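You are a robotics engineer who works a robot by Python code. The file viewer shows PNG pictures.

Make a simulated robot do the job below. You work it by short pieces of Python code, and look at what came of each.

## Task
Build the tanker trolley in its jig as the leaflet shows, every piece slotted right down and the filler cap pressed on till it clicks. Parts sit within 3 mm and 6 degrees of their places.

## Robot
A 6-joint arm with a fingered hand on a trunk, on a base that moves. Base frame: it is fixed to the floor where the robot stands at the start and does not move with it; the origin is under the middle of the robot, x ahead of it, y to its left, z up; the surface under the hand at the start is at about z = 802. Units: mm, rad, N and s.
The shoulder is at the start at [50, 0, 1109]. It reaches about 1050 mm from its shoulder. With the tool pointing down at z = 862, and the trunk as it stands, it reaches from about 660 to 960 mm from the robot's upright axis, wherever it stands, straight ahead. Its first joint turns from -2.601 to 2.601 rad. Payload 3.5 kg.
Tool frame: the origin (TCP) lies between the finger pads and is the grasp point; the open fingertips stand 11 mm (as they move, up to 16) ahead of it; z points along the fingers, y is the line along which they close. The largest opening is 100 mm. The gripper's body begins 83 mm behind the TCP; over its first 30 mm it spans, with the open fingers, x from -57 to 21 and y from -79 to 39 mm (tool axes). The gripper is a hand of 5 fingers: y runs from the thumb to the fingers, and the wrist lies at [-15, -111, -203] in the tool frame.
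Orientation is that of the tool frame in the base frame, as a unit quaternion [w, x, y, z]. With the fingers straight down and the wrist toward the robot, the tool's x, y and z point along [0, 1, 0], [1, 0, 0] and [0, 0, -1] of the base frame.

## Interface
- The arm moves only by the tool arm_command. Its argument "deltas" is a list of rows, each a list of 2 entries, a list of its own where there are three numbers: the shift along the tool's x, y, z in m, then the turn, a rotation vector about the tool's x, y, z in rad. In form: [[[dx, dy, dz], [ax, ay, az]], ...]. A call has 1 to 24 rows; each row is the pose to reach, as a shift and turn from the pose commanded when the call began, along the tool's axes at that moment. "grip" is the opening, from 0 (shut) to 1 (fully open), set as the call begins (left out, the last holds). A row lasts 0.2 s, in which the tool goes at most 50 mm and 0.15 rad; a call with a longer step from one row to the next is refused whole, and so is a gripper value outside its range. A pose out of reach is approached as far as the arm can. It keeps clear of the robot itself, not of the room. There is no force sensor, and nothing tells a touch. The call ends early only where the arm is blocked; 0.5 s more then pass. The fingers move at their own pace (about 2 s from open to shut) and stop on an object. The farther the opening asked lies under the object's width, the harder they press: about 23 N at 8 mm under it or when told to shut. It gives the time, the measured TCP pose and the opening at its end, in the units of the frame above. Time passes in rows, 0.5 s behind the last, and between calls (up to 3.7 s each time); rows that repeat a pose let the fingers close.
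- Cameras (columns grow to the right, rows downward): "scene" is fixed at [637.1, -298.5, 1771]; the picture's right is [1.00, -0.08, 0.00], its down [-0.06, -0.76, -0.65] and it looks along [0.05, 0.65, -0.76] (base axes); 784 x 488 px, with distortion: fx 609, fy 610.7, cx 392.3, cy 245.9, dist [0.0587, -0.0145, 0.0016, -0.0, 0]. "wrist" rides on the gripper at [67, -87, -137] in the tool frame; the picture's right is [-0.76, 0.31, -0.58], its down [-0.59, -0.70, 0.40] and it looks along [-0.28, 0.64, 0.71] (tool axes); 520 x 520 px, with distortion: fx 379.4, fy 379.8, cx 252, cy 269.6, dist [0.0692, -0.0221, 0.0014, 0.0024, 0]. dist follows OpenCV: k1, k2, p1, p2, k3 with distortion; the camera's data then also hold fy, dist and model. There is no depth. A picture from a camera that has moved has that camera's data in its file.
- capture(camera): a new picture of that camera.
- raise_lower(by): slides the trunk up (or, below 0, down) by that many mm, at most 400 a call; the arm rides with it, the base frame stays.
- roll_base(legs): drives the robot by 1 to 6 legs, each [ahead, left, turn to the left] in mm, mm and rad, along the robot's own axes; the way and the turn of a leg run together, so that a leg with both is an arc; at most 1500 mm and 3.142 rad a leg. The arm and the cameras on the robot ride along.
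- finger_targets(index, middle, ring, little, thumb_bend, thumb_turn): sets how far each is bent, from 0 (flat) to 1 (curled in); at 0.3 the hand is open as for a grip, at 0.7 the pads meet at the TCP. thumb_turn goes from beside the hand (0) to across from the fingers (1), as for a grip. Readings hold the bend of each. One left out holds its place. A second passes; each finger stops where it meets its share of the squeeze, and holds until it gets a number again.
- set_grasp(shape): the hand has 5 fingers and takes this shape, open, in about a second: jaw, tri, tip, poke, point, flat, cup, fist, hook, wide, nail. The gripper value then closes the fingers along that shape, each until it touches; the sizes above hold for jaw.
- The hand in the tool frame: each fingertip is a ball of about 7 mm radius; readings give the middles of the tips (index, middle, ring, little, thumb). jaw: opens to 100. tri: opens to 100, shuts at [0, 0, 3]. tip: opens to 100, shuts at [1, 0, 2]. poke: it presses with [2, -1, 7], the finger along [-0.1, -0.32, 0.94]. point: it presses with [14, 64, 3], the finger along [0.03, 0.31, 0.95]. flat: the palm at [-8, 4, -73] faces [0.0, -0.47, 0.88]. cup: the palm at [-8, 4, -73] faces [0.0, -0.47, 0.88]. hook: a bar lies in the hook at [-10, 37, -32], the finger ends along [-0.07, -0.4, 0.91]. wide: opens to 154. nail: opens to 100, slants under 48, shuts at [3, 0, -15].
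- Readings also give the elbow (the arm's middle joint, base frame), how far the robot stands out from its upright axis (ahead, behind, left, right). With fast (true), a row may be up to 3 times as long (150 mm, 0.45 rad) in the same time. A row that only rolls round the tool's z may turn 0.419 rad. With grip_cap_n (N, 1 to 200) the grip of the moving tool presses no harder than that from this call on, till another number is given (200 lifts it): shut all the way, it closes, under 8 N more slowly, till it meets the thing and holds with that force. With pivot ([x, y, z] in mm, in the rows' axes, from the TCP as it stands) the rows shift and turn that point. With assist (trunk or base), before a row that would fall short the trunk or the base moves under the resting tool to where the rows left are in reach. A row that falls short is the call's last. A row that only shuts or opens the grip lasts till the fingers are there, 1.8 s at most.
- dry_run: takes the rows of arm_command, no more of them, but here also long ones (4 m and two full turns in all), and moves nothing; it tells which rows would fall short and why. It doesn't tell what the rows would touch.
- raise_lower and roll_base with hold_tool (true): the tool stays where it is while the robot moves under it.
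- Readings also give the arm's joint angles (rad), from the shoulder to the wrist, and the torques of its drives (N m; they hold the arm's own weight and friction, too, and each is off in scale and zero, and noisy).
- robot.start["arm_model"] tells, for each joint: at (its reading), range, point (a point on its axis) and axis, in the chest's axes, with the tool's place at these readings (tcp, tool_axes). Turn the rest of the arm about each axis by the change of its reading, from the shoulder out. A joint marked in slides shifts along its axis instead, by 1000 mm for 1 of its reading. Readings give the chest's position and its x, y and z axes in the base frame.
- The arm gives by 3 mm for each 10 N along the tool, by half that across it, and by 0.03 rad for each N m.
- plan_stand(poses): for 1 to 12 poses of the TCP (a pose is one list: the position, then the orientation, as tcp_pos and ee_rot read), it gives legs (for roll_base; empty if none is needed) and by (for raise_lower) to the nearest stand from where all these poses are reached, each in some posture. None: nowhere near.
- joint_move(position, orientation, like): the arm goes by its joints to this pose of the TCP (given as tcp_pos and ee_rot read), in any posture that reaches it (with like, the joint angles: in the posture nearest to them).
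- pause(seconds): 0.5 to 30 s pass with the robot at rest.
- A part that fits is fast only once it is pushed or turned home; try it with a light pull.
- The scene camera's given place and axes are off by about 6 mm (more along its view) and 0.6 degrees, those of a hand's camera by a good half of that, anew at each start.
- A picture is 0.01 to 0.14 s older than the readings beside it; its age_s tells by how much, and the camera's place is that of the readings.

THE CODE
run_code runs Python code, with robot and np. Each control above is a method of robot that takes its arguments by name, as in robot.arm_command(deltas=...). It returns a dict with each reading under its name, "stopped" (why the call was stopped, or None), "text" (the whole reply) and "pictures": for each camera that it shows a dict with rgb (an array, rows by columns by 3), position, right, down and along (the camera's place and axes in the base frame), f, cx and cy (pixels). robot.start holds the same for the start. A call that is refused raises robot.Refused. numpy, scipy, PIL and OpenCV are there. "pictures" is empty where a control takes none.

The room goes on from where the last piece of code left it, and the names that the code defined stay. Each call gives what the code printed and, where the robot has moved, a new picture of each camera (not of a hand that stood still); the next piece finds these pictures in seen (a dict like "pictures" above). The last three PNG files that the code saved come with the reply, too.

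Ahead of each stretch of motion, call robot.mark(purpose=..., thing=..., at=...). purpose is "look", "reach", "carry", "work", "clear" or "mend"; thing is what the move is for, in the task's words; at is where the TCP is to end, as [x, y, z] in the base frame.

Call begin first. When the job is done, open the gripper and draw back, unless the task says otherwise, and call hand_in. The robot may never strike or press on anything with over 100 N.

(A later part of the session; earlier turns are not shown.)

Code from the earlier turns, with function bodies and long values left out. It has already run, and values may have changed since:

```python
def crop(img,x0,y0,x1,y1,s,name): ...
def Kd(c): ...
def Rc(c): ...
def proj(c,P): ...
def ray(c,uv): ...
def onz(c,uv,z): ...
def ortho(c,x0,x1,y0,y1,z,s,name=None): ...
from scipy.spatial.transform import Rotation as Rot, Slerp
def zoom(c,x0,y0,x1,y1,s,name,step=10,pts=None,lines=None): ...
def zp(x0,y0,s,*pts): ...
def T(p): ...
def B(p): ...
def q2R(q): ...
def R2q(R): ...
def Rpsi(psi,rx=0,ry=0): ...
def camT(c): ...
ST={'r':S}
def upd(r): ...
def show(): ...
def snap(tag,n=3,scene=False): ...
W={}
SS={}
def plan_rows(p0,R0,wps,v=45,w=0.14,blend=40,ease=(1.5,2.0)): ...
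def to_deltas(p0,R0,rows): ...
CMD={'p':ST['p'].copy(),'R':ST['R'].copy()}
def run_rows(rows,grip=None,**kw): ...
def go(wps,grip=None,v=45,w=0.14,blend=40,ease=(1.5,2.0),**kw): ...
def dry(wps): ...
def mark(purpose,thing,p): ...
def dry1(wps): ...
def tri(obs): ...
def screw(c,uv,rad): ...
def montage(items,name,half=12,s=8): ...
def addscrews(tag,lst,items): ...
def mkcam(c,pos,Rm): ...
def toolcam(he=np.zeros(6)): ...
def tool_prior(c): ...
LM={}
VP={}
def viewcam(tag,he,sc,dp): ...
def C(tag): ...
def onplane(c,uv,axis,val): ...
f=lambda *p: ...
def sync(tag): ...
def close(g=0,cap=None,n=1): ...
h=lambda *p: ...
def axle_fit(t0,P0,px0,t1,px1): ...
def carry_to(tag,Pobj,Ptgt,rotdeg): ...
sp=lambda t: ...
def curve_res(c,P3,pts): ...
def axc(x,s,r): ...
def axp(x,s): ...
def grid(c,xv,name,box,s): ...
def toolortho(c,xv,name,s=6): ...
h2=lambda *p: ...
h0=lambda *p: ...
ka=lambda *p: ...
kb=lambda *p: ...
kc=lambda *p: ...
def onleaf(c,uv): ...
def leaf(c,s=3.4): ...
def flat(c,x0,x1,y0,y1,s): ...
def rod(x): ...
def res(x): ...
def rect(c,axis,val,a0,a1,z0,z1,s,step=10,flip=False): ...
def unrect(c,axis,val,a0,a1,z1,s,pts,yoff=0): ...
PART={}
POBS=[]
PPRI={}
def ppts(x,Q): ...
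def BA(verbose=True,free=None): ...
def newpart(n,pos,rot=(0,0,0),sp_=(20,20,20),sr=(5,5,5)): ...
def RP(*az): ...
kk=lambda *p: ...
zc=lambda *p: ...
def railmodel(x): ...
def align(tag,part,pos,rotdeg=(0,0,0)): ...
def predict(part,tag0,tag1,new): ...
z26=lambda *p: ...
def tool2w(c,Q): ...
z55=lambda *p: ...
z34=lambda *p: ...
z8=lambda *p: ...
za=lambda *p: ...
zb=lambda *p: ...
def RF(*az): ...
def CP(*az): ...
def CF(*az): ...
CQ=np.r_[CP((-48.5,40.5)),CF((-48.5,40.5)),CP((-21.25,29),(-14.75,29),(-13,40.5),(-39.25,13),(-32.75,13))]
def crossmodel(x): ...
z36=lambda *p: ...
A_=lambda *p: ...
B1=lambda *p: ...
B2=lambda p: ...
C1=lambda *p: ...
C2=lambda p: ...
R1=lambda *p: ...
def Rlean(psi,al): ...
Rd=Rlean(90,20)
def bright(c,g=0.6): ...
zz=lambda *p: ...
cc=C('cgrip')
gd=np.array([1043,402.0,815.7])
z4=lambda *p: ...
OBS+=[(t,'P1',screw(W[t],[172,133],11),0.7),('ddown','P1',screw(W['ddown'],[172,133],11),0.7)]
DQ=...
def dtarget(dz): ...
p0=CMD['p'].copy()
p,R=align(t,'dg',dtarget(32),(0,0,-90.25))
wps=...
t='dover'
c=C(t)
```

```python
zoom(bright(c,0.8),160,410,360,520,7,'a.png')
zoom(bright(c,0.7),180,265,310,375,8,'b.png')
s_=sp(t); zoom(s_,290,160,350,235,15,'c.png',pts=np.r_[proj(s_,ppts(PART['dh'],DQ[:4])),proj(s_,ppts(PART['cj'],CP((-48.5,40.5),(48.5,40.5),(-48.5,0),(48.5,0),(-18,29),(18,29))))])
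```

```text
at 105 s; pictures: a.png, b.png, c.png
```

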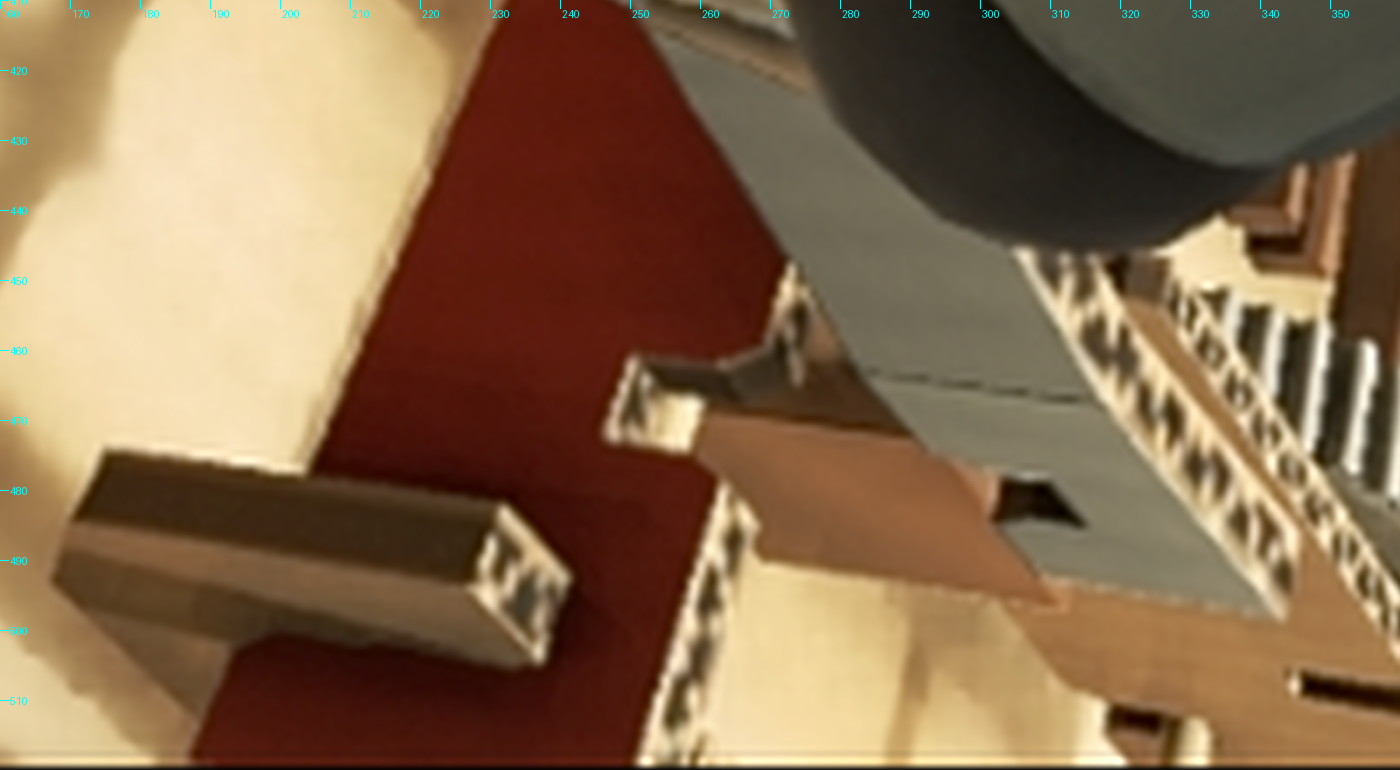

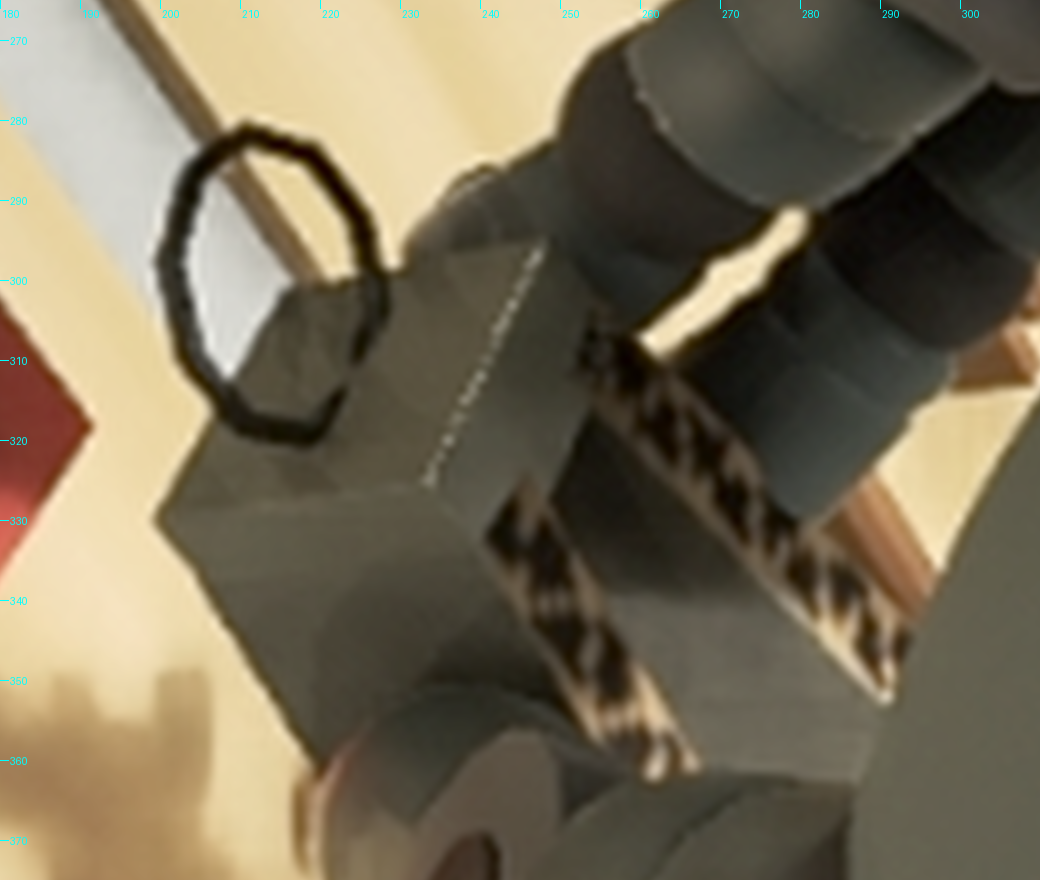

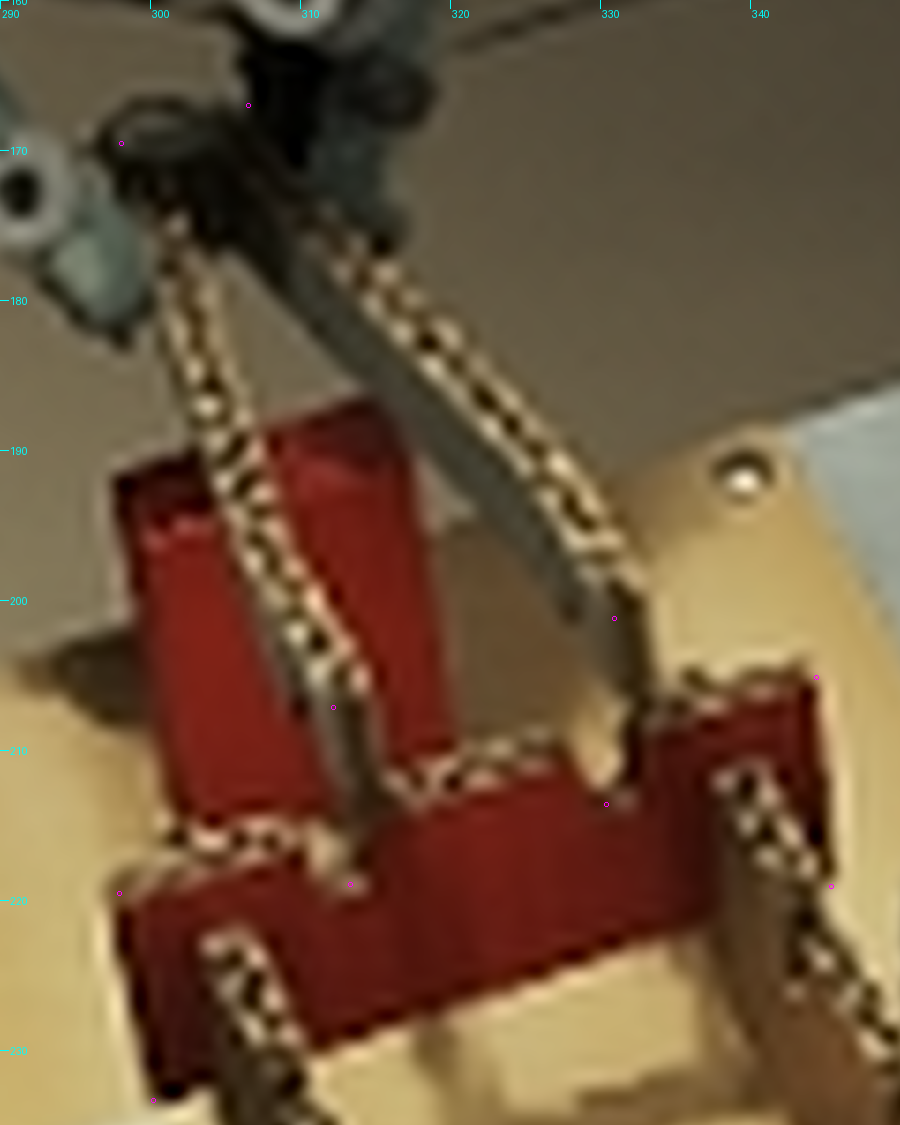

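```python
t='dover'; za=lambda *p: zp(160,410,7,*p); zb=lambda *p: zp(180,265,8,*p); zc=lambda *p: zp(290,160,15,*p)
OBS+=[(t,'J1',z26((347.5,384.5))[0],0.5),(t,'P0',z26((411,298))[0],0.5),(t,'P1',z26((584,139))[0],0.6),(t,'po1',z26((203,782))[0],0.8)]
newpart('ck',[704.7,322.9,855.6],sp_=(1,1.5,0.6),sr=(2,0.3,0.7))
POBS.append((t,'ck',CF((-14.75,29),(-21.25,29),(-23,40.5)),za((632,355),(603,440),(721,481)),0.8))
POBS.append((t,'ck',CF((-30,0),(30,0)),za((310,470),(505,10)),0.8,'line'))
POBS.append(('cup','ck',np.r_[CQ[:5],CP((-48.5,0))],z36((442,468),(464,436),(587,600),(622,622),(664,603),(357,553)),0.7))
POBS.append(('cup','ck',CP((-30,0),(30,0)),z36((485,633),(780,812)),0.5,'line'))
OBS+=[('cup','J0',z36((498,87.5))[0],0.5),('cup','po1',z36((635,374))[0],0.7)]
PPRI['dh']=(PPRI['dh'][0],np.r_[3,3,2,np.radians([4,4,4])])
DQ2=np.r_[DQ[[0,1,4,5]],[[0,9.05,-3.3]]]; DQ3=np.array([[112.6,-21.7,15.8],[112.6,-16.5,15.8],[112.6,-21.7,-3.3]])
POBS.append((t,'dh',DQ2,zb((543,242),(428,488),(155,520),(272,285),(290,289)),0.7))
POBS.append((t,'dh',DQ3,za((1286,620),(1302,545),(1042,573)),0.7))
POBS.append(('S:dover','dh',DQ[[3,2]],zc((346,694),(628,592)),0.6))
BA(free=[t,'cup','ck','dh']); c=C(t); x=PART['dh']
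print('euler',Rot.from_rotvec(x[3:]).as_euler('xyz',degrees=True))
# slot corners on the outer face, in the drawbar's frame
Rx=Rot.from_rotvec(x[3:]).as_matrix(); D=ray(c,za((1052,480),(1090,528),(1000,478),(1003,530)))@Rx; o=Rx.T@(c['position']-x[:3]); print('slot',o+D*((-21.7-o[1])/D[:,1])[:,None])
print('drawbar slots',ppts(x,[[100.3,-19.1,5.4],[100.3,19.1,5.4],[0,0,-3.3]]),'cross slots',ppts(PART['ck'],[[-18,0,29],[18,0,29]]))
print('post top',onplane(c,z26((402,769),(356,717)),0,LM['po1'][0]))
```

```text
S:dover dh [0.4, -0.1, 0.1, -0.0]
cup ck [0.1, -1.0, -0.2, -0.6, -0.6, -0.3, 0.4, 0.3, 1.2, 1.4, -0.1, 0.9]
cup ck [-0.0, -1.3]
dover {'po1': [-1.1, -0.6]}
dover ck [1.0, 0.0, 1.0, -0.3, 0.5, 0.0]
dover ck [1.1, 0.7]
dover dh [0.8, -0.4, -0.6, 0.2, -0.1, 1.0, -0.0, -1.0, 0.2, 0.1]
dover dh [-0.2, -0.0, -0.8, -0.4, 0.9, 0.6]
cost 25.3
views {'dover': [0.6, -0.8, 1.0], 'cup': [-1.1, -0.1, -0.5]}
ck [704.8 323.1 855. ] [0.33, -0.8, 0.24] sd [0.4 0.4 0.4] [0.45, 0.36, 0.44]
dh [703.7 420.6 913. ] [-0.16, -2.6, -88.0] sd [0.7 0.6 0.8] [0.54, 0.74, 0.32]
euler [  1.5  -1.8 -88. ]
slot [[ 96.2 -21.7   5.4]
 [103.  -21.7   5.1]
 [ 97.2 -21.7   0.6]
 [105.8 -21.7  -3.6]]
drawbar slots [[687.9 319.9 921.1]
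 [726.  321.3 922.1]
 [703.8 420.5 909.7]] cross slots [[686.4 322.9 883.7]
 [722.4 323.  884.2]]
post top [[685.5 404.2 874.4]
 [685.5 418.6 874.7]]
at 105 s; pictures: none, as the robot has not moved
```

```python
import inspect
print(CMD, ST.keys() if isinstance(ST,dict) else ST)
show()
```

```text
{'p': array([703.3, 407.3, 924.1]), 'R': array([[-0.1,  1. ,  0.1],
       [ 0.9,  0.1, -0.3],
       [-0.3,  0. , -0.9]])} dict_keys(['r', 'p', 'R'])
tcp [703.3 405.9 925.4] psi 6.70 zaxis [0.07, -0.3459, -0.9357] grip 17.1 tri stopped None t 105.1
  q [-0.831, 1.478, 0.0, 0.033, -0.726, -1.208, 0.77] tq [1.47, 9.98, 1.21, -1.78, -0.74, 0.13, -0.27] base [150.3, 131.1, 0.346] chest [150.9, 128.4, 1165.0]
  tips [[8.8, 16.1, 2.7], [-8.0, 16.5, 3.3], [-23.3, -19.8, -55.3], [-32.1, -17.2, -62.6], [-0.3, -16.1, 3.4]] bend [0.63, 0.62, 1.0, 1.0, 0.64, 1.0]
at 105 s; pictures: none, as the robot has not moved
```

```python
c=C('dover'); zoom(c,0,0,520,520,2,'a.png',step=50)
s=sp('dover'); zoom(s,250,60,650,360,2.5,'b.png',step=50)
print(PART['dh'][:3],np.degrees(PART['dh'][3:]))
for dz in (12,0): print(dtarget(dz), align('dover','dh',dtarget(dz),(0,0,-90.25)))
```

```text
[703.7 420.6 913. ] [ -0.2  -2.6 -88. ]
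[705.3 423.1 891.4] (array([704.5, 407.2, 904.4]), array([[-0.1,  1. ,  0. ],
       [ 0.9,  0.1, -0.3],
       [-0.3,  0. , -0.9]]))
[705.3 423.1 879.4] (array([704.5, 407.2, 892.4]), array([[-0.1,  1. ,  0. ],
       [ 0.9,  0.1, -0.3],
       [-0.3,  0. , -0.9]]))
at 105 s; pictures: a.png, b.png
```

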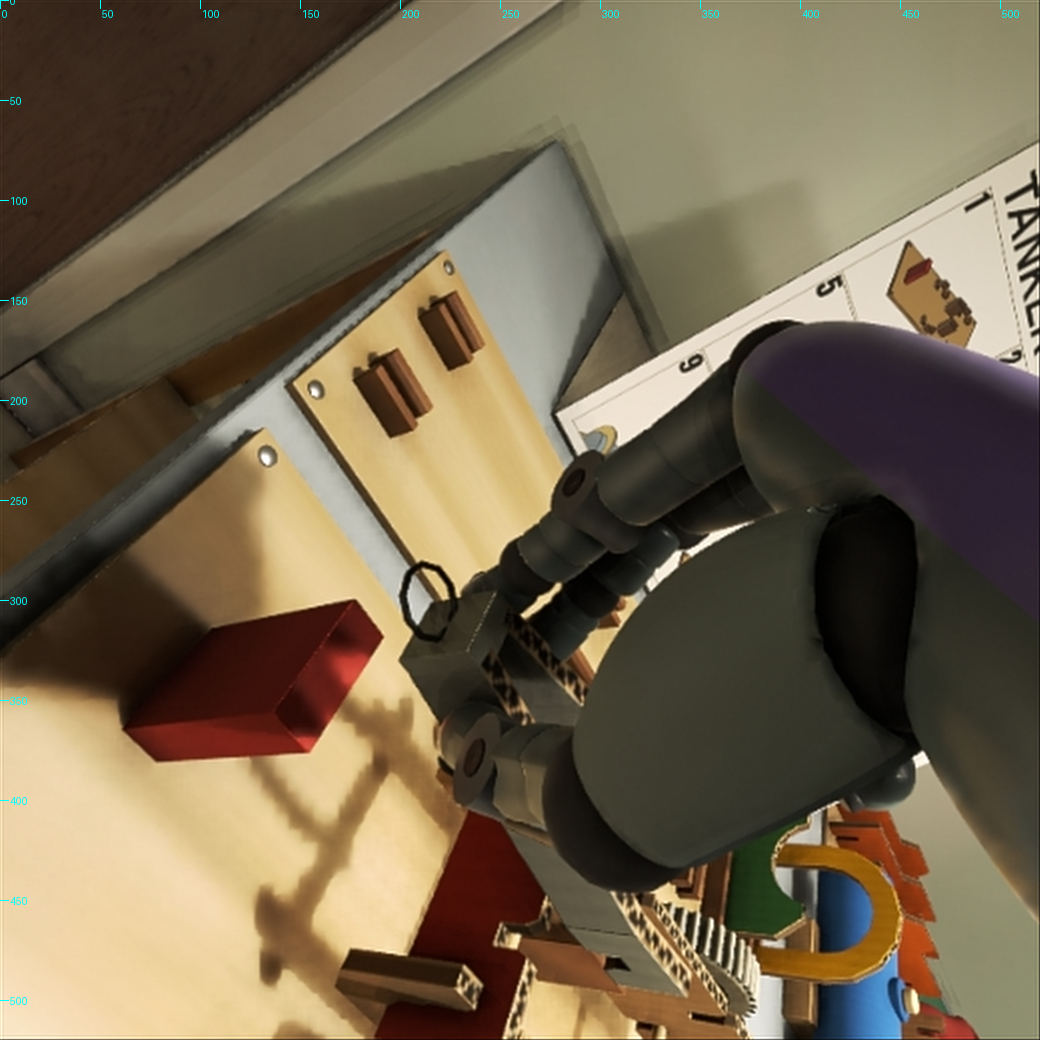

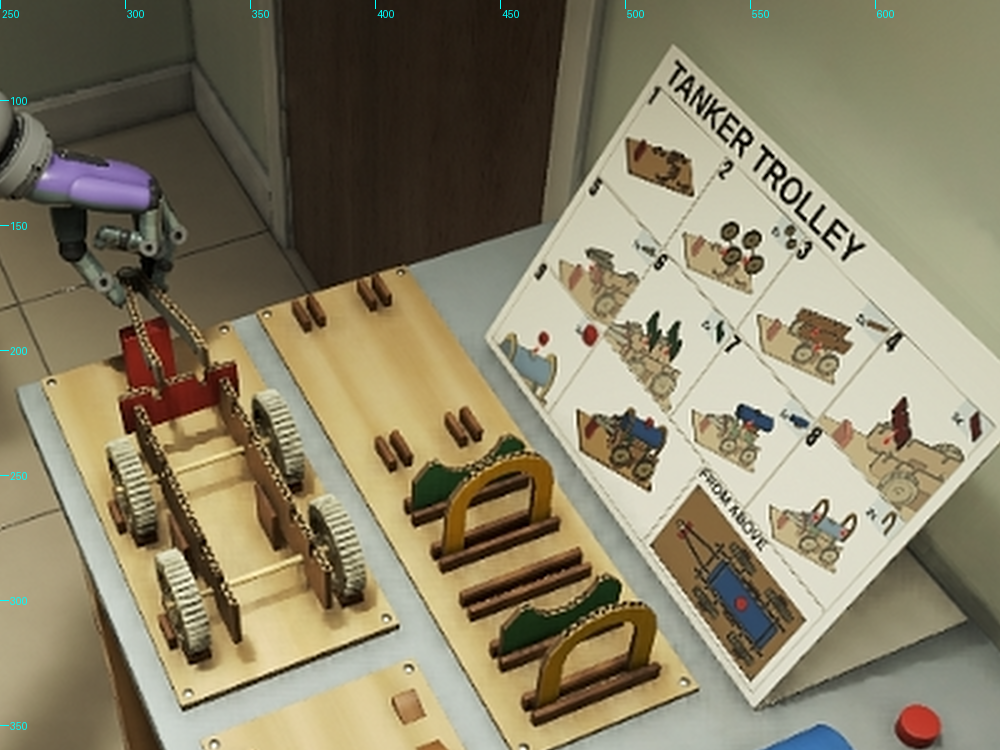

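```python
print([ (o[0],o[1],np.round(o[2],1).tolist(),np.round(o[3],1).tolist()) for o in POBS if o[0] in('dover','S:dover')])
print([o for o in OBS if o[0]=='dover'])
sync('dover')
p,R=align('dover','dh',dtarget(23.5),(0,0,-90.25))
pe,Re=align('dover','dh',dtarget(-0.5),(0,0,-90.25))
mark('carry','drawbar',pe)
r=go([(p,R,6)])
show()
snap('dlow',4,True); W['dlow']['sig']=(1.2,0.002)
predict('dh','dover','dlow','dl')
print(PART['dl'][:3],np.degrees(PART['dl'][3:]))
c=C('dlow'); zoom(c,140,260,420,520,3.6,'a.png',step=20)
s=sp('dlow'); zoom(s,280,150,370,245,10,'b.png',step=10)
```

```text
[('dover', 'ck', [[-14.8, 2.6, 29.0], [-21.2, 2.6, 29.0], [-23.0, 2.6, 40.5]], [[250.3, 460.7], [246.1, 472.9], [263.0, 478.7]]), ('dover', 'ck', [[-30.0, 2.6, 0.0], [30.0, 2.6, 0.0]], [[204.3, 477.1], [232.1, 411.4]]), ('dover', 'dh', [[0.0, 9.0, 15.8], [0.0, -9.0, 15.8], [0.0, -9.0, -3.3], [-8.1, 0.0, 6.4], [0.0, 9.0, -3.3]], [[247.9, 295.2], [233.5, 326.0], [199.4, 330.0], [214.0, 300.6], [216.2, 301.1]]), ('dover', 'dh', [[112.6, -21.7, 15.8], [112.6, -16.5, 15.8], [112.6, -21.7, -3.3]], [[343.7, 498.6], [346.0, 487.9], [308.9, 491.9]]), ('S:dover', 'dh', [[112.6, -19.1, 15.8], [112.6, 19.1, 15.8]], [[313.1, 206.3], [331.9, 199.5]])]
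[('dover', 'J1', array([133.7, 227.9]), 0.5), ('dover', 'P0', array([158.1, 194.6]), 0.5), ('dover', 'P1', array([224.6, 133.5]), 0.6), ('dover', 'po1', array([ 78.1, 380.8]), 0.8)]
err p [-0.5 -0.  -0.5] rot(deg, table axes) [0.23, -0.13, 0.09]
tcp [704.1 407.2 915.4] psi 4.53 zaxis [0.0348, -0.3159, -0.9482] grip 16.7 tri stopped None t 106.1
  q [-0.82, 1.468, 0.0, 0.04, -0.696, -1.211, 0.805] tq [1.46, 9.57, 1.25, -2.36, -0.79, 0.26, -0.2] base [150.3, 131.1, 0.346] chest [150.9, 128.4, 1165.0]
  tips [[8.8, 16.1, 2.7], [-8.0, 16.5, 3.3], [-23.3, -19.8, -55.3], [-32.1, -17.2, -62.6], [-0.3, -16.1, 3.4]] bend [0.63, 0.62, 1.0, 1.0, 0.64, 1.0]
[705.  423.1 902.4] [  0.3  -0.  -90.2]
at 106 s; pictures: scene, wrist, a.png, b.png
```

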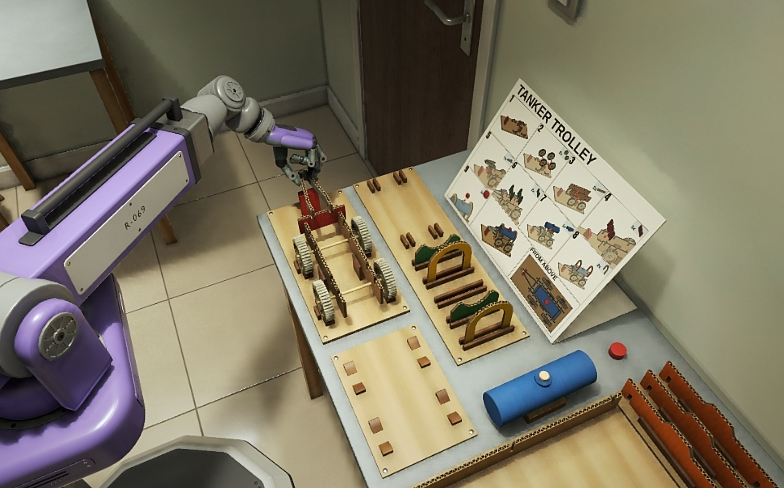

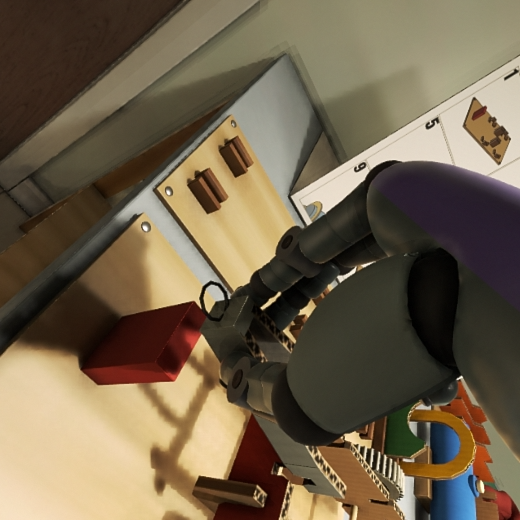

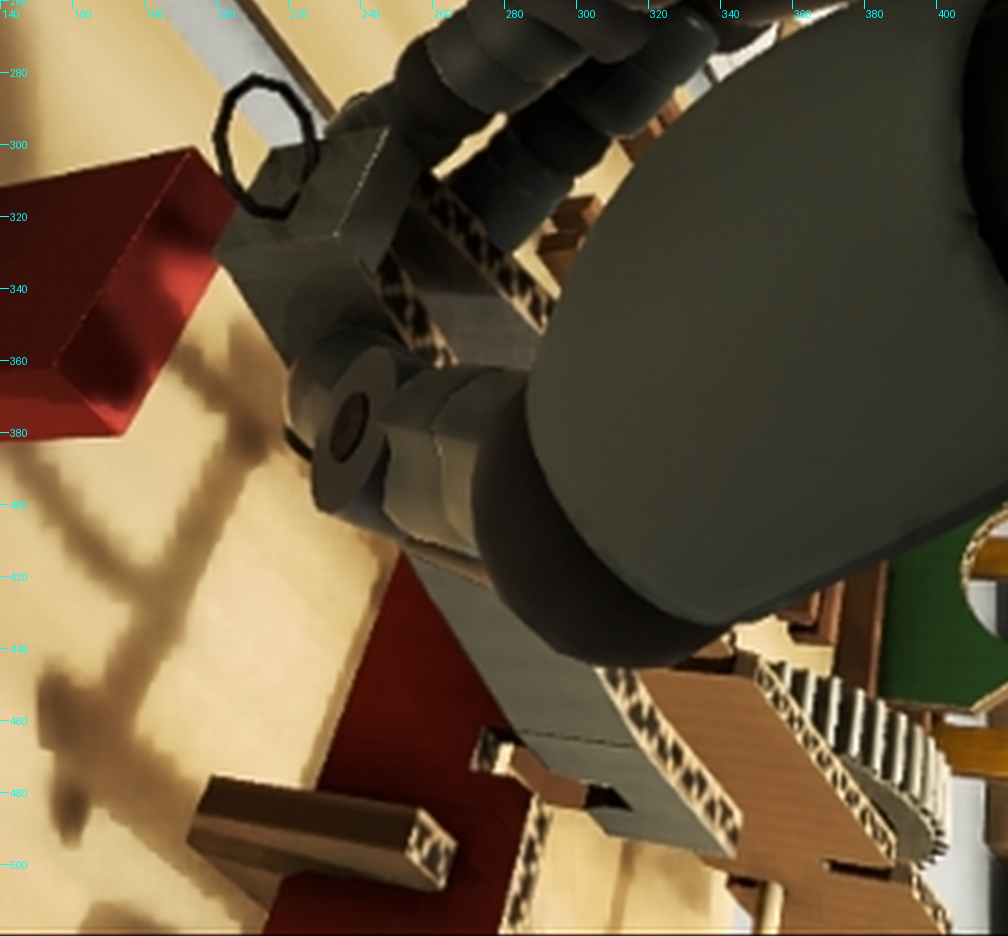

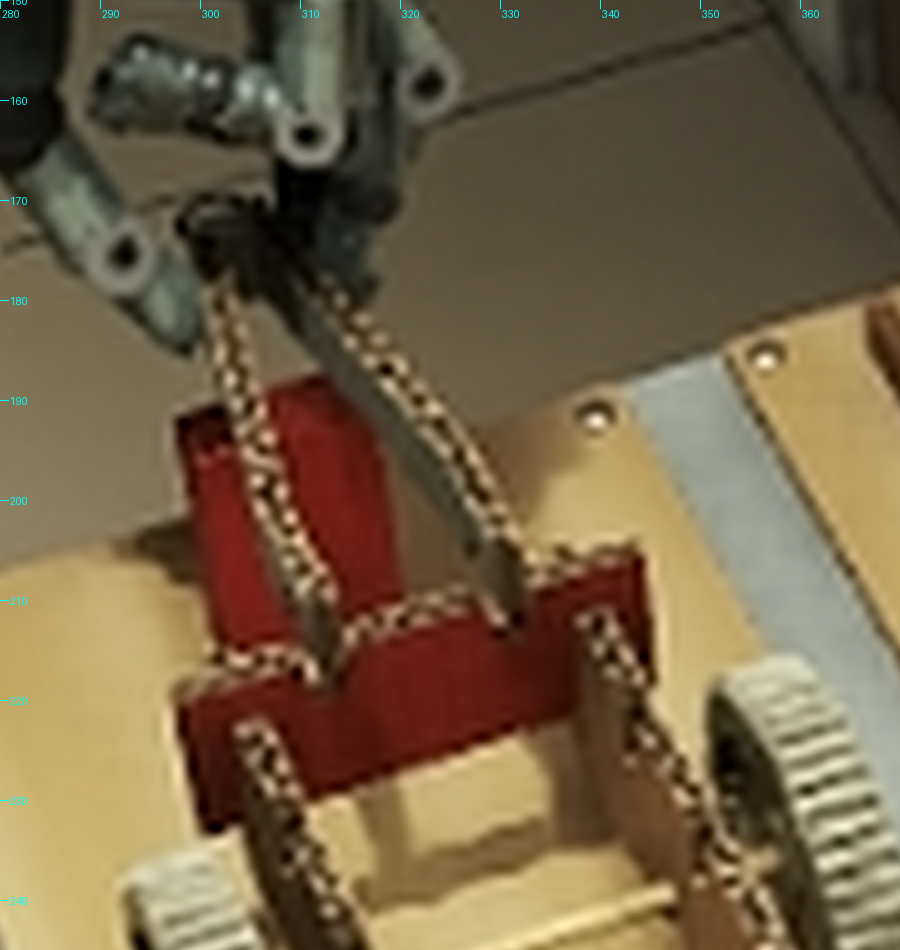

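```python
c=C('dlow')
for n in ['J1','P0','P1']:
    uv=proj(c,[LM[n]])[0]; print(n,uv,screw(c,uv,4))
print(proj(c,[LM['po1']]))
P=np.vstack([ppts(PART['ck'],[[-14.8, 2.6, 29.0], [-21.2, 2.6, 29.0], [-23.0, 2.6, 40.5],[-23,-2.6,40.5],[-13,2.6,40.5],[-13,-2.6,40.5]]),ppts(PART['dl'],[[112.6, -21.7, 15.8], [112.6, -16.5, 15.8], [112.6, -21.7, -3.3],[97,-21.7,5.3],[103.4,-21.7,5.3],[95,-21.7,-3.3],[105,-21.7,-3.3]])])
print(proj(c,P))
cc=dict(c); cc['rgb']=bright(c['rgb']) if 'bright' in globals() else c['rgb']
zoom(cc,255,440,355,520,10,'a.png',step=10,pts=proj(c,P))
```

```text
J1 [146.7 227.2] [145.1 227.2]
P0 [169.8 191.1] [169.  191.1]
P1 [234.1 123. ] [233.7 122.5]
[[ 97.5 384.1]]
[[276.3 461.5]
 [272.7 473.6]
 [289.9 480.3]
 [294.6 485.4]
 [295.1 460.6]
 [299.6 465.7]
 [343.5 498.6]
 [345.2 487.5]
 [309.8 492.5]
 [310.8 479.3]
 [316.5 485.9]
 [294.2 475. ]
 [303.2 485.1]]
Traceback (most recent call last):
  File "code84", line 7, in <module>
    cc=dict(c); cc['rgb']=bright(c['rgb']) if 'bright' in globals() else c['rgb']
                          ~~~~~~^^^^^^^^^^
  File "code74", line 3, in bright
    d=dict(c); d['rgb']=(255*(c['rgb']/255.)**g).clip(0,255).astype(np.uint8); return d
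ValueError: dictionary update sequence element #0 has length 520; 2 is required
at 106 s; pictures: none, as the robot has not moved
```

```python
zoom(bright(c),255,440,355,520,10,'a.png',step=10,pts=proj(c,P))
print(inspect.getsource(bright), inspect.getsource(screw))
print(np.round(np.array(DQ) if not isinstance(DQ,dict) else 0,1), DQ if isinstance(DQ,dict) else '')
```

```text
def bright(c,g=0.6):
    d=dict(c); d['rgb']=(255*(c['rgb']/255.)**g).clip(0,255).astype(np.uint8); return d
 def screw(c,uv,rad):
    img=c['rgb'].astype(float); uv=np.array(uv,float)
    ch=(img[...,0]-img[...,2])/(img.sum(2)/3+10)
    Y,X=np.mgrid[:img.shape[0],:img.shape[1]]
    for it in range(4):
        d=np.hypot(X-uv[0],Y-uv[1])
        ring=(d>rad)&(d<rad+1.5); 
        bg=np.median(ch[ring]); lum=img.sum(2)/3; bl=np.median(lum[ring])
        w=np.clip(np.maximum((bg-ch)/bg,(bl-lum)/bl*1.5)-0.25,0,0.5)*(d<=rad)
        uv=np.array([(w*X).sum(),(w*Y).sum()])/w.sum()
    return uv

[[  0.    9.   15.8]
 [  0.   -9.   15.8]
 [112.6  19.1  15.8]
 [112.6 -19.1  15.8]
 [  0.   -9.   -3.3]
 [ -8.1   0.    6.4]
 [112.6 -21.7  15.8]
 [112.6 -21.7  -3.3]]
at 106 s; pictures: a.png
```

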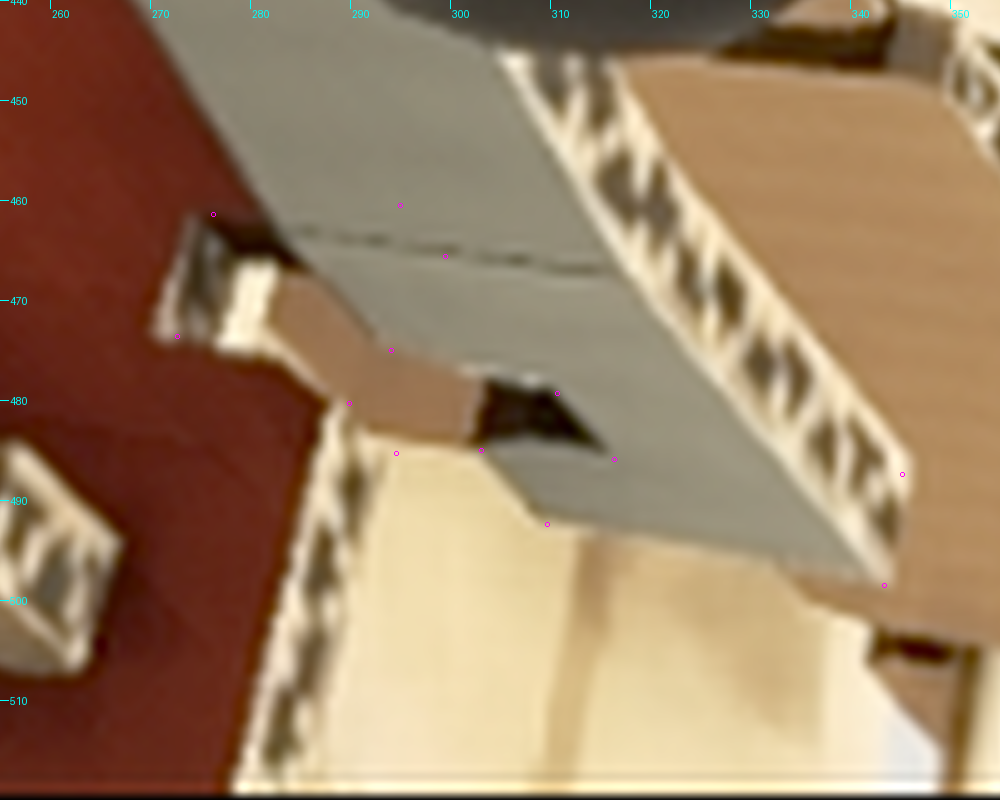

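```python
t='dlow'
OBS[:]=[o for o in OBS if o[0]!=t]; POBS[:]=[o for o in POBS if o[0] not in (t,'S:'+t)]
for n in ['J1','P0','P1']:
    uv=screw(c,proj(c,[LM[n]])[0],4); OBS.append((t,n,uv,0.5))
POBS.append((t,'ck',np.array([[-14.8, 2.6, 29.0], [-21.2, 2.6, 29.0], [-23.0, 2.6, 40.5]]),np.array([[274.2,461.4],[270.3,473.9],[288.2,480.2]]),0.6))
POBS.append((t,'dl',np.array([[0.0, 9.0, 15.8], [0.0, -9.0, 15.8], [0.0, -9.0, -3.3], [-8.1, 0.0, 6.4], [0.0, 9.0, -3.3]]),np.array([[247.9, 295.2], [233.5, 326.0], [199.4, 330.0], [214.0, 300.6], [216.2, 301.1]]),0.8))
POBS.append((t,'dl',np.array([[112.6, -21.7, 15.8], [112.6, -16.5, 15.8], [112.6, -21.7, -3.3]]),np.array([[344.2,498.3],[346.3,487.0],[309.2,491.8]]),0.6))
PPRI['dl']=(PART['dl'].copy(),np.r_[2,2,2,np.radians([1.5,1.5,1.5])])
BA(free=[t,'dl'])
c=C(t); print(c['tp'])
print('rear strips at slot',ppts(PART['dl'],[[100.2,-19.1,5.3],[100.2,19.1,5.3],[100.2,-19.1,-3.3],[100.2,19.1,-3.3]]))
print('slots',ppts(PART['ck'],[[-18,0,29],[18,0,29],[-18,0,40.5]]))
s=sp(t); zoom(s,295,190,350,230,16,'b.png',step=10,pts=proj(s,np.vstack([ppts(PART['dl'],[[112.6,-19.1,15.8],[112.6,19.1,15.8],[112.6,-19.1,-3.3],[112.6,19.1,-3.3]]),ppts(PART['ck'],[[-23,-2.6,40.5],[-13,-2.6,40.5],[23,-2.6,40.5],[13,-2.6,40.5],[-18,-2.6,29],[18,-2.6,29]])])))
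```

```text
dlow ck [0.2, 0.1, 0.5, -0.2, -0.3, 0.2]
dlow dl [0.7, -0.3, -0.5, 0.1, -0.1, 1.0, -0.1, -1.0, 0.2, 0.2]
dlow dl [-0.3, -0.2, -0.6, 0.0, 1.0, 0.2]
cost 6.4
views {'dlow': [0.4, -0.5, 0.7]}
dl [705.3 422.6 903.3] [0.18, -0.02, -90.07] sd [0.8 0.8 0.9] [0.51, 0.67, 0.32]
[704.5 406.6 916.1]
rear strips at slot [[686.1 322.4 908.3]
 [724.3 322.4 908.4]
 [686.1 322.4 899.7]
 [724.3 322.4 899.8]]
slots [[686.4 322.9 883.7]
 [722.4 323.  884.2]
 [686.2 322.8 895.2]]
at 106 s; pictures: b.png
```

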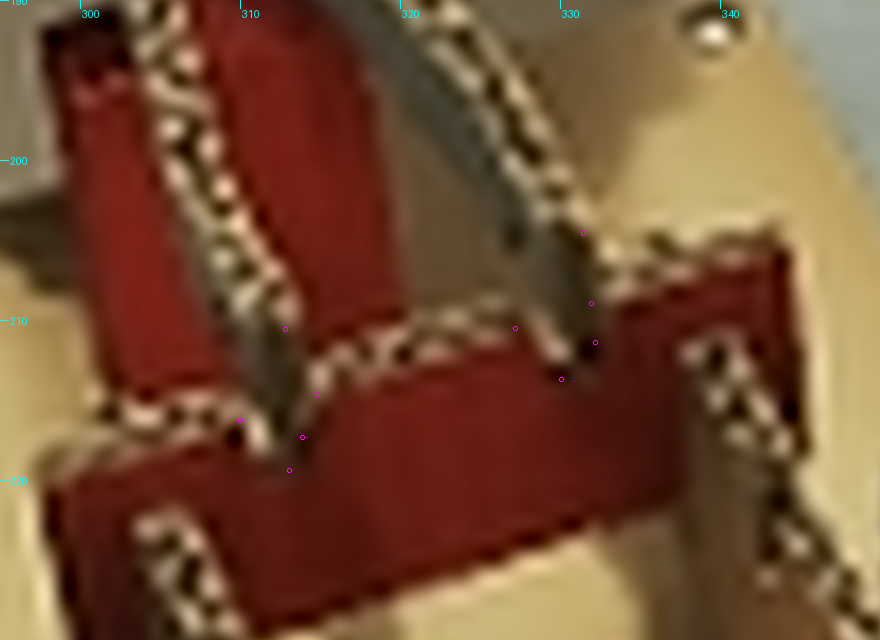

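```python
sync('dlow')
p0=CMD['p'].copy(); R=CMD['R'].copy()
r=go([(p0+[0,0.4,-5],R,4),(p0+[0,0.4,-24.8],R,4.5)],blend=3)
show()
snap('dseat',4,True); W['dseat']['sig']=(1.2,0.002)
predict('dl','dlow','dseat','ds')
c=C('dseat'); zoom(bright(c,0.8),160,260,420,520,3.8,'a.png',step=20)
s=sp('dseat'); zoom(s,280,160,370,245,10,'b.png',step=10)
print(PART['ds'][:3],np.degrees(PART['ds'][3:]))
```

```text
err p [0.9 0.8 0.8] rot(deg, table axes) [-0.1, -0.12, 0.2]
tcp [705.4 407.8 892.1] psi 4.64 zaxis [0.0375, -0.319, -0.947] grip 16.4 tri stopped None t 108.0
  q [-0.82, 1.421, 0.0, 0.044, -0.71, -1.175, 0.836] tq [1.94, 8.4, 0.97, -3.86, -0.6, -0.22, -0.21] base [150.3, 131.1, 0.346] chest [150.7, 128.4, 1165.1]
  tips [[10.1, 15.0, 3.5], [-9.6, 16.3, 3.5], [-23.3, -19.8, -55.3], [-32.1, -17.2, -62.6], [1.0, -16.3, 2.3]] bend [0.64, 0.63, 1.0, 1.0, 0.65, 1.0]
[705.6 424.1 879.4] [  0.2  -0.2 -90. ]
at 108 s; pictures: scene, wrist, a.png, b.png
```

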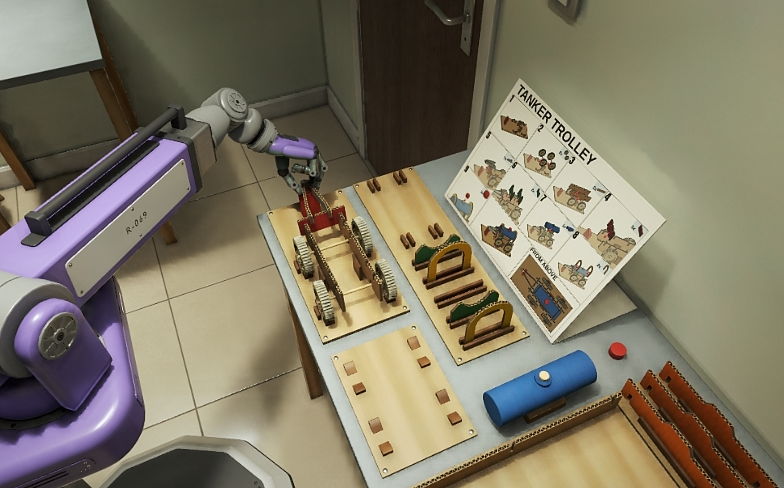

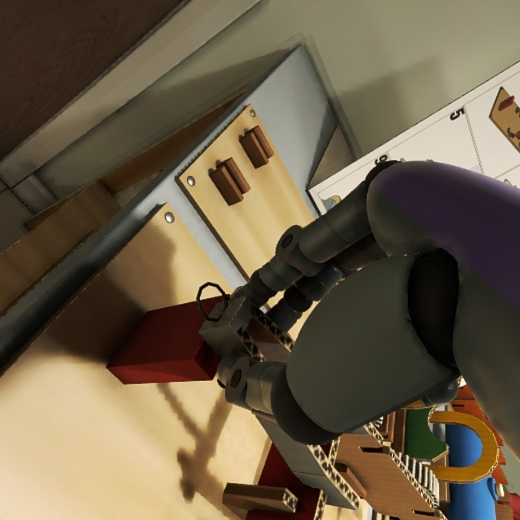

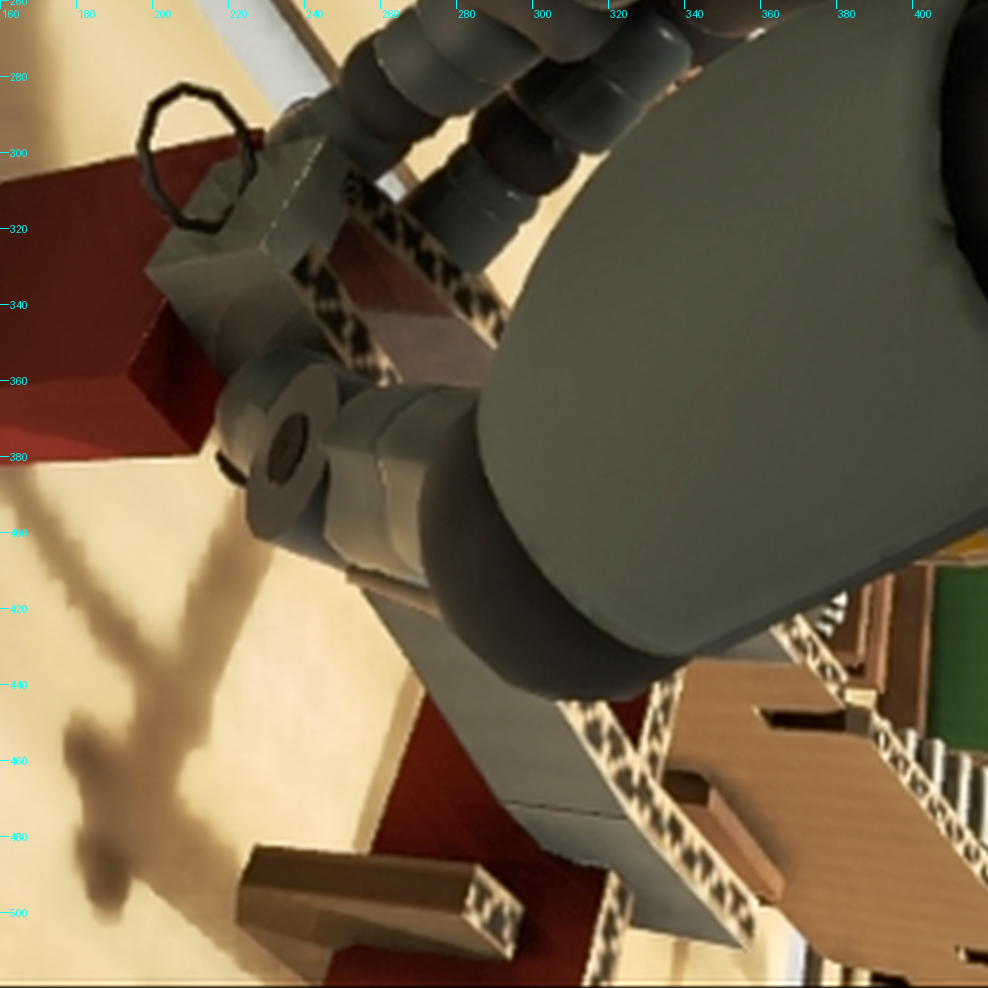

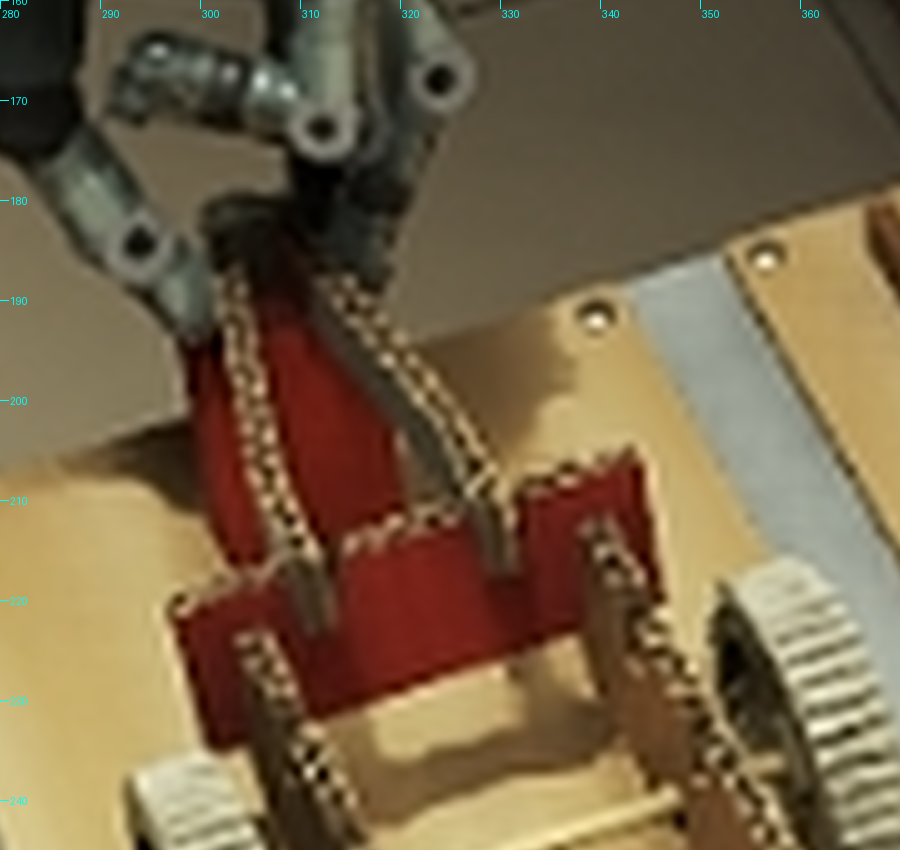

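```python
t='dseat'; c=C(t)
OBS[:]=[o for o in OBS if o[0]!=t]
for n in ['J1','P0','P1']:
    uv=screw(c,proj(c,[LM[n]])[0],4); OBS.append((t,n,uv,0.5)); print(n,uv)
print(proj(c,[LM['po1']]))
zoom(bright(c),270,430,380,520,9,'a.png',step=10)
zoom(bright(c,0.5),180,270,280,390,8,'b.png',step=10)
```

```text
J1 [168.5 218. ]
P0 [191.3 181.3]
P1 [253.  112.4]
[[122.  384.9]]
at 108 s; pictures: a.png, b.png
```

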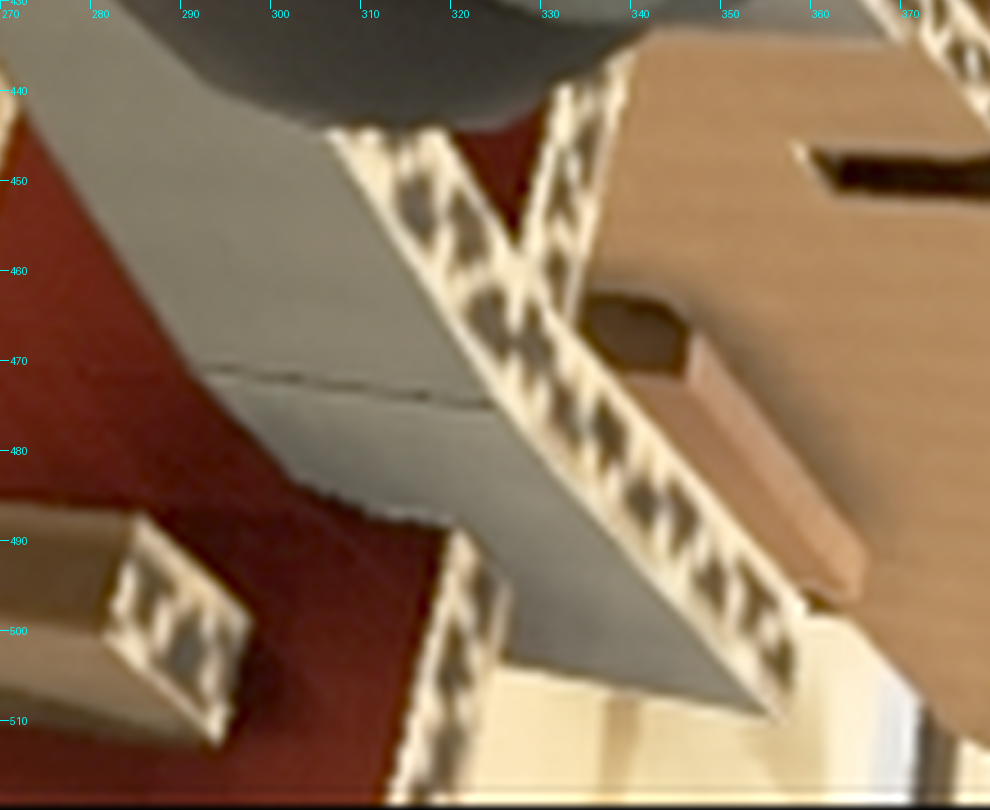

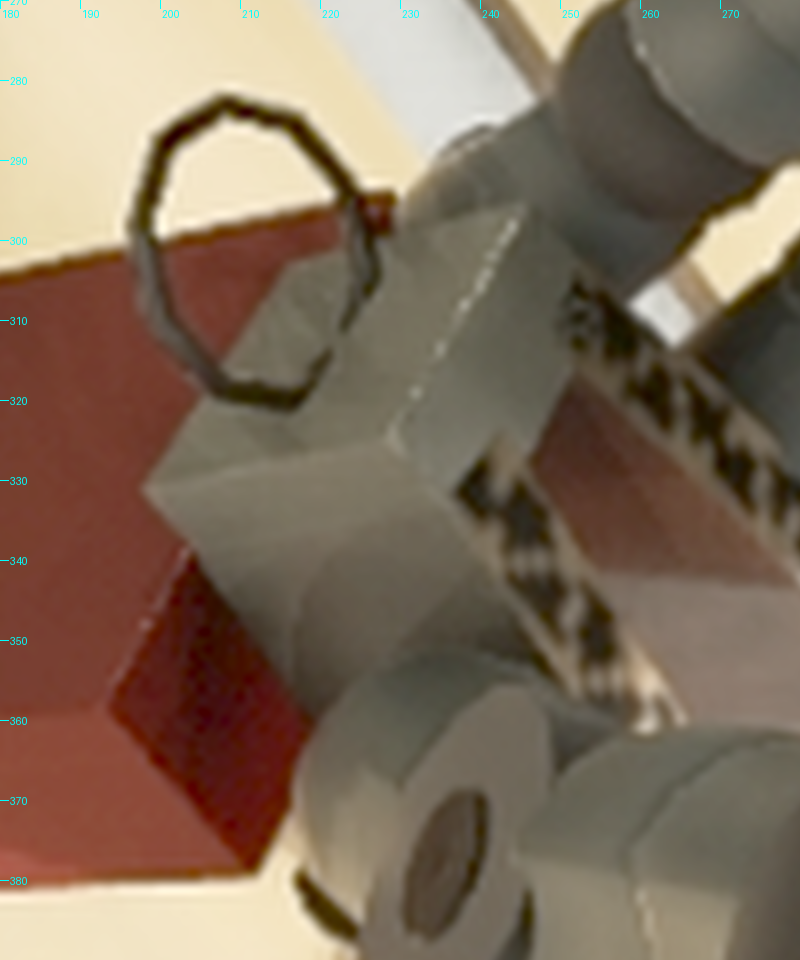

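```python
POBS[:]=[o for o in POBS if o[0] not in (t,'S:'+t)]
PPRI['ds']=(PART['ds'].copy(),np.r_[3,3,4,np.radians([4,4,4])])
POBS.append((t,'ds',np.array([[0.0, 9.0, 15.8], [0.0, -9.0, 15.8], [0.0, -9.0, -3.3], [-8.1, 0.0, 6.4], [0.0, 9.0, -3.3]]),np.array([[245.3, 295.3], [228.5, 324.7], [197.5, 331.0], [211.9, 301.2], [216.0, 302.6]]),0.7))
POBS.append((t,'ds',np.array([[112.6, -21.7, 15.8], [112.6, -16.5, 15.8]]),np.array([[357.0,510.0],[359.6,497.6]]),0.6))
newpart('ck2',PART['ck'][:3],np.degrees(PART['ck'][3:]),sp_=(1.5,2,1),sr=(4,1,1))
POBS.append((t,'ck2',np.array([[-23.0,2.6,40.5],[-23,-2.6,40.5]]),np.array([[320.3,488.6],[326.8,494.8]]),0.8))
s=sp(t)
POBS.append(('S:'+t,'ds',np.array([[112.6, -19.1, 15.8], [112.6, 19.1, 15.8]]),np.array([[311.6,215.8],[330.0,210.5]]),0.8))
BA(free=[t,'ds','ck2'])
print(Rot.from_rotvec(PART['ds'][3:]).as_euler('xyz',degrees=True))
print('top at slot',ppts(PART['ds'],[[100.2,-19.1,15.8],[100.2,19.1,15.8],[0,0,-3.3],[15,0,-3.3]]))
print('ck top',ppts(PART['ck2'],[[-23,0,40.5],[23,0,40.5]]))
zoom(s,290,195,350,240,16,'b.png',step=10,pts=proj(s,np.vstack([ppts(PART['ds'],[[112.6,-19.1,15.8],[112.6,19.1,15.8],[112.6,-19.1,-3.3],[112.6,19.1,-3.3]]),ppts(PART['ck'],[[-48,-2.6,40.5],[48,-2.6,40.5],[-48,-2.6,0],[48,-2.6,0]])])))
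s0=sp('dlow'); zoom(s0,290,195,350,240,16,'a.png',step=10,pts=proj(s,ppts(PART['ck'],[[-48,-2.6,40.5],[48,-2.6,40.5],[-48,-2.6,0],[48,-2.6,0]])))
```

```text
S:dseat ds [-0.3, 0.1, -0.1, -0.3]
dseat ds [0.6, -0.6, -0.1, 0.2, 0.4, 0.9, -1.1, -1.3, 0.3, 0.7]
dseat ds [0.2, -0.4, -0.4, 0.3]
dseat ck2 [0.5, 0.1, -0.1, -0.3]
cost 12.8
views {'dseat': [0.3, -1.1, -0.8]}
ds [705.8 422.5 877.4] [-3.19, -5.19, -92.1] sd [0.9 0.7 1. ] [0.67, 0.87, 0.38]
ck2 [702.7 324.2 853.9] [-6.48, -1.82, 0.09] sd [1.1 1.9 1. ] [2.94, 1.06, 0.98]
[  1.4  -5.3 -92.2]
top at slot [[682.5 324.9 901.9]
 [720.7 323.5 902.8]
 [705.9 422.2 874.1]
 [705.3 407.2 875.5]]
ck top [[678.4 328.7 893.4]
 [724.4 328.8 894.9]]
at 108 s; pictures: b.png, a.png
```

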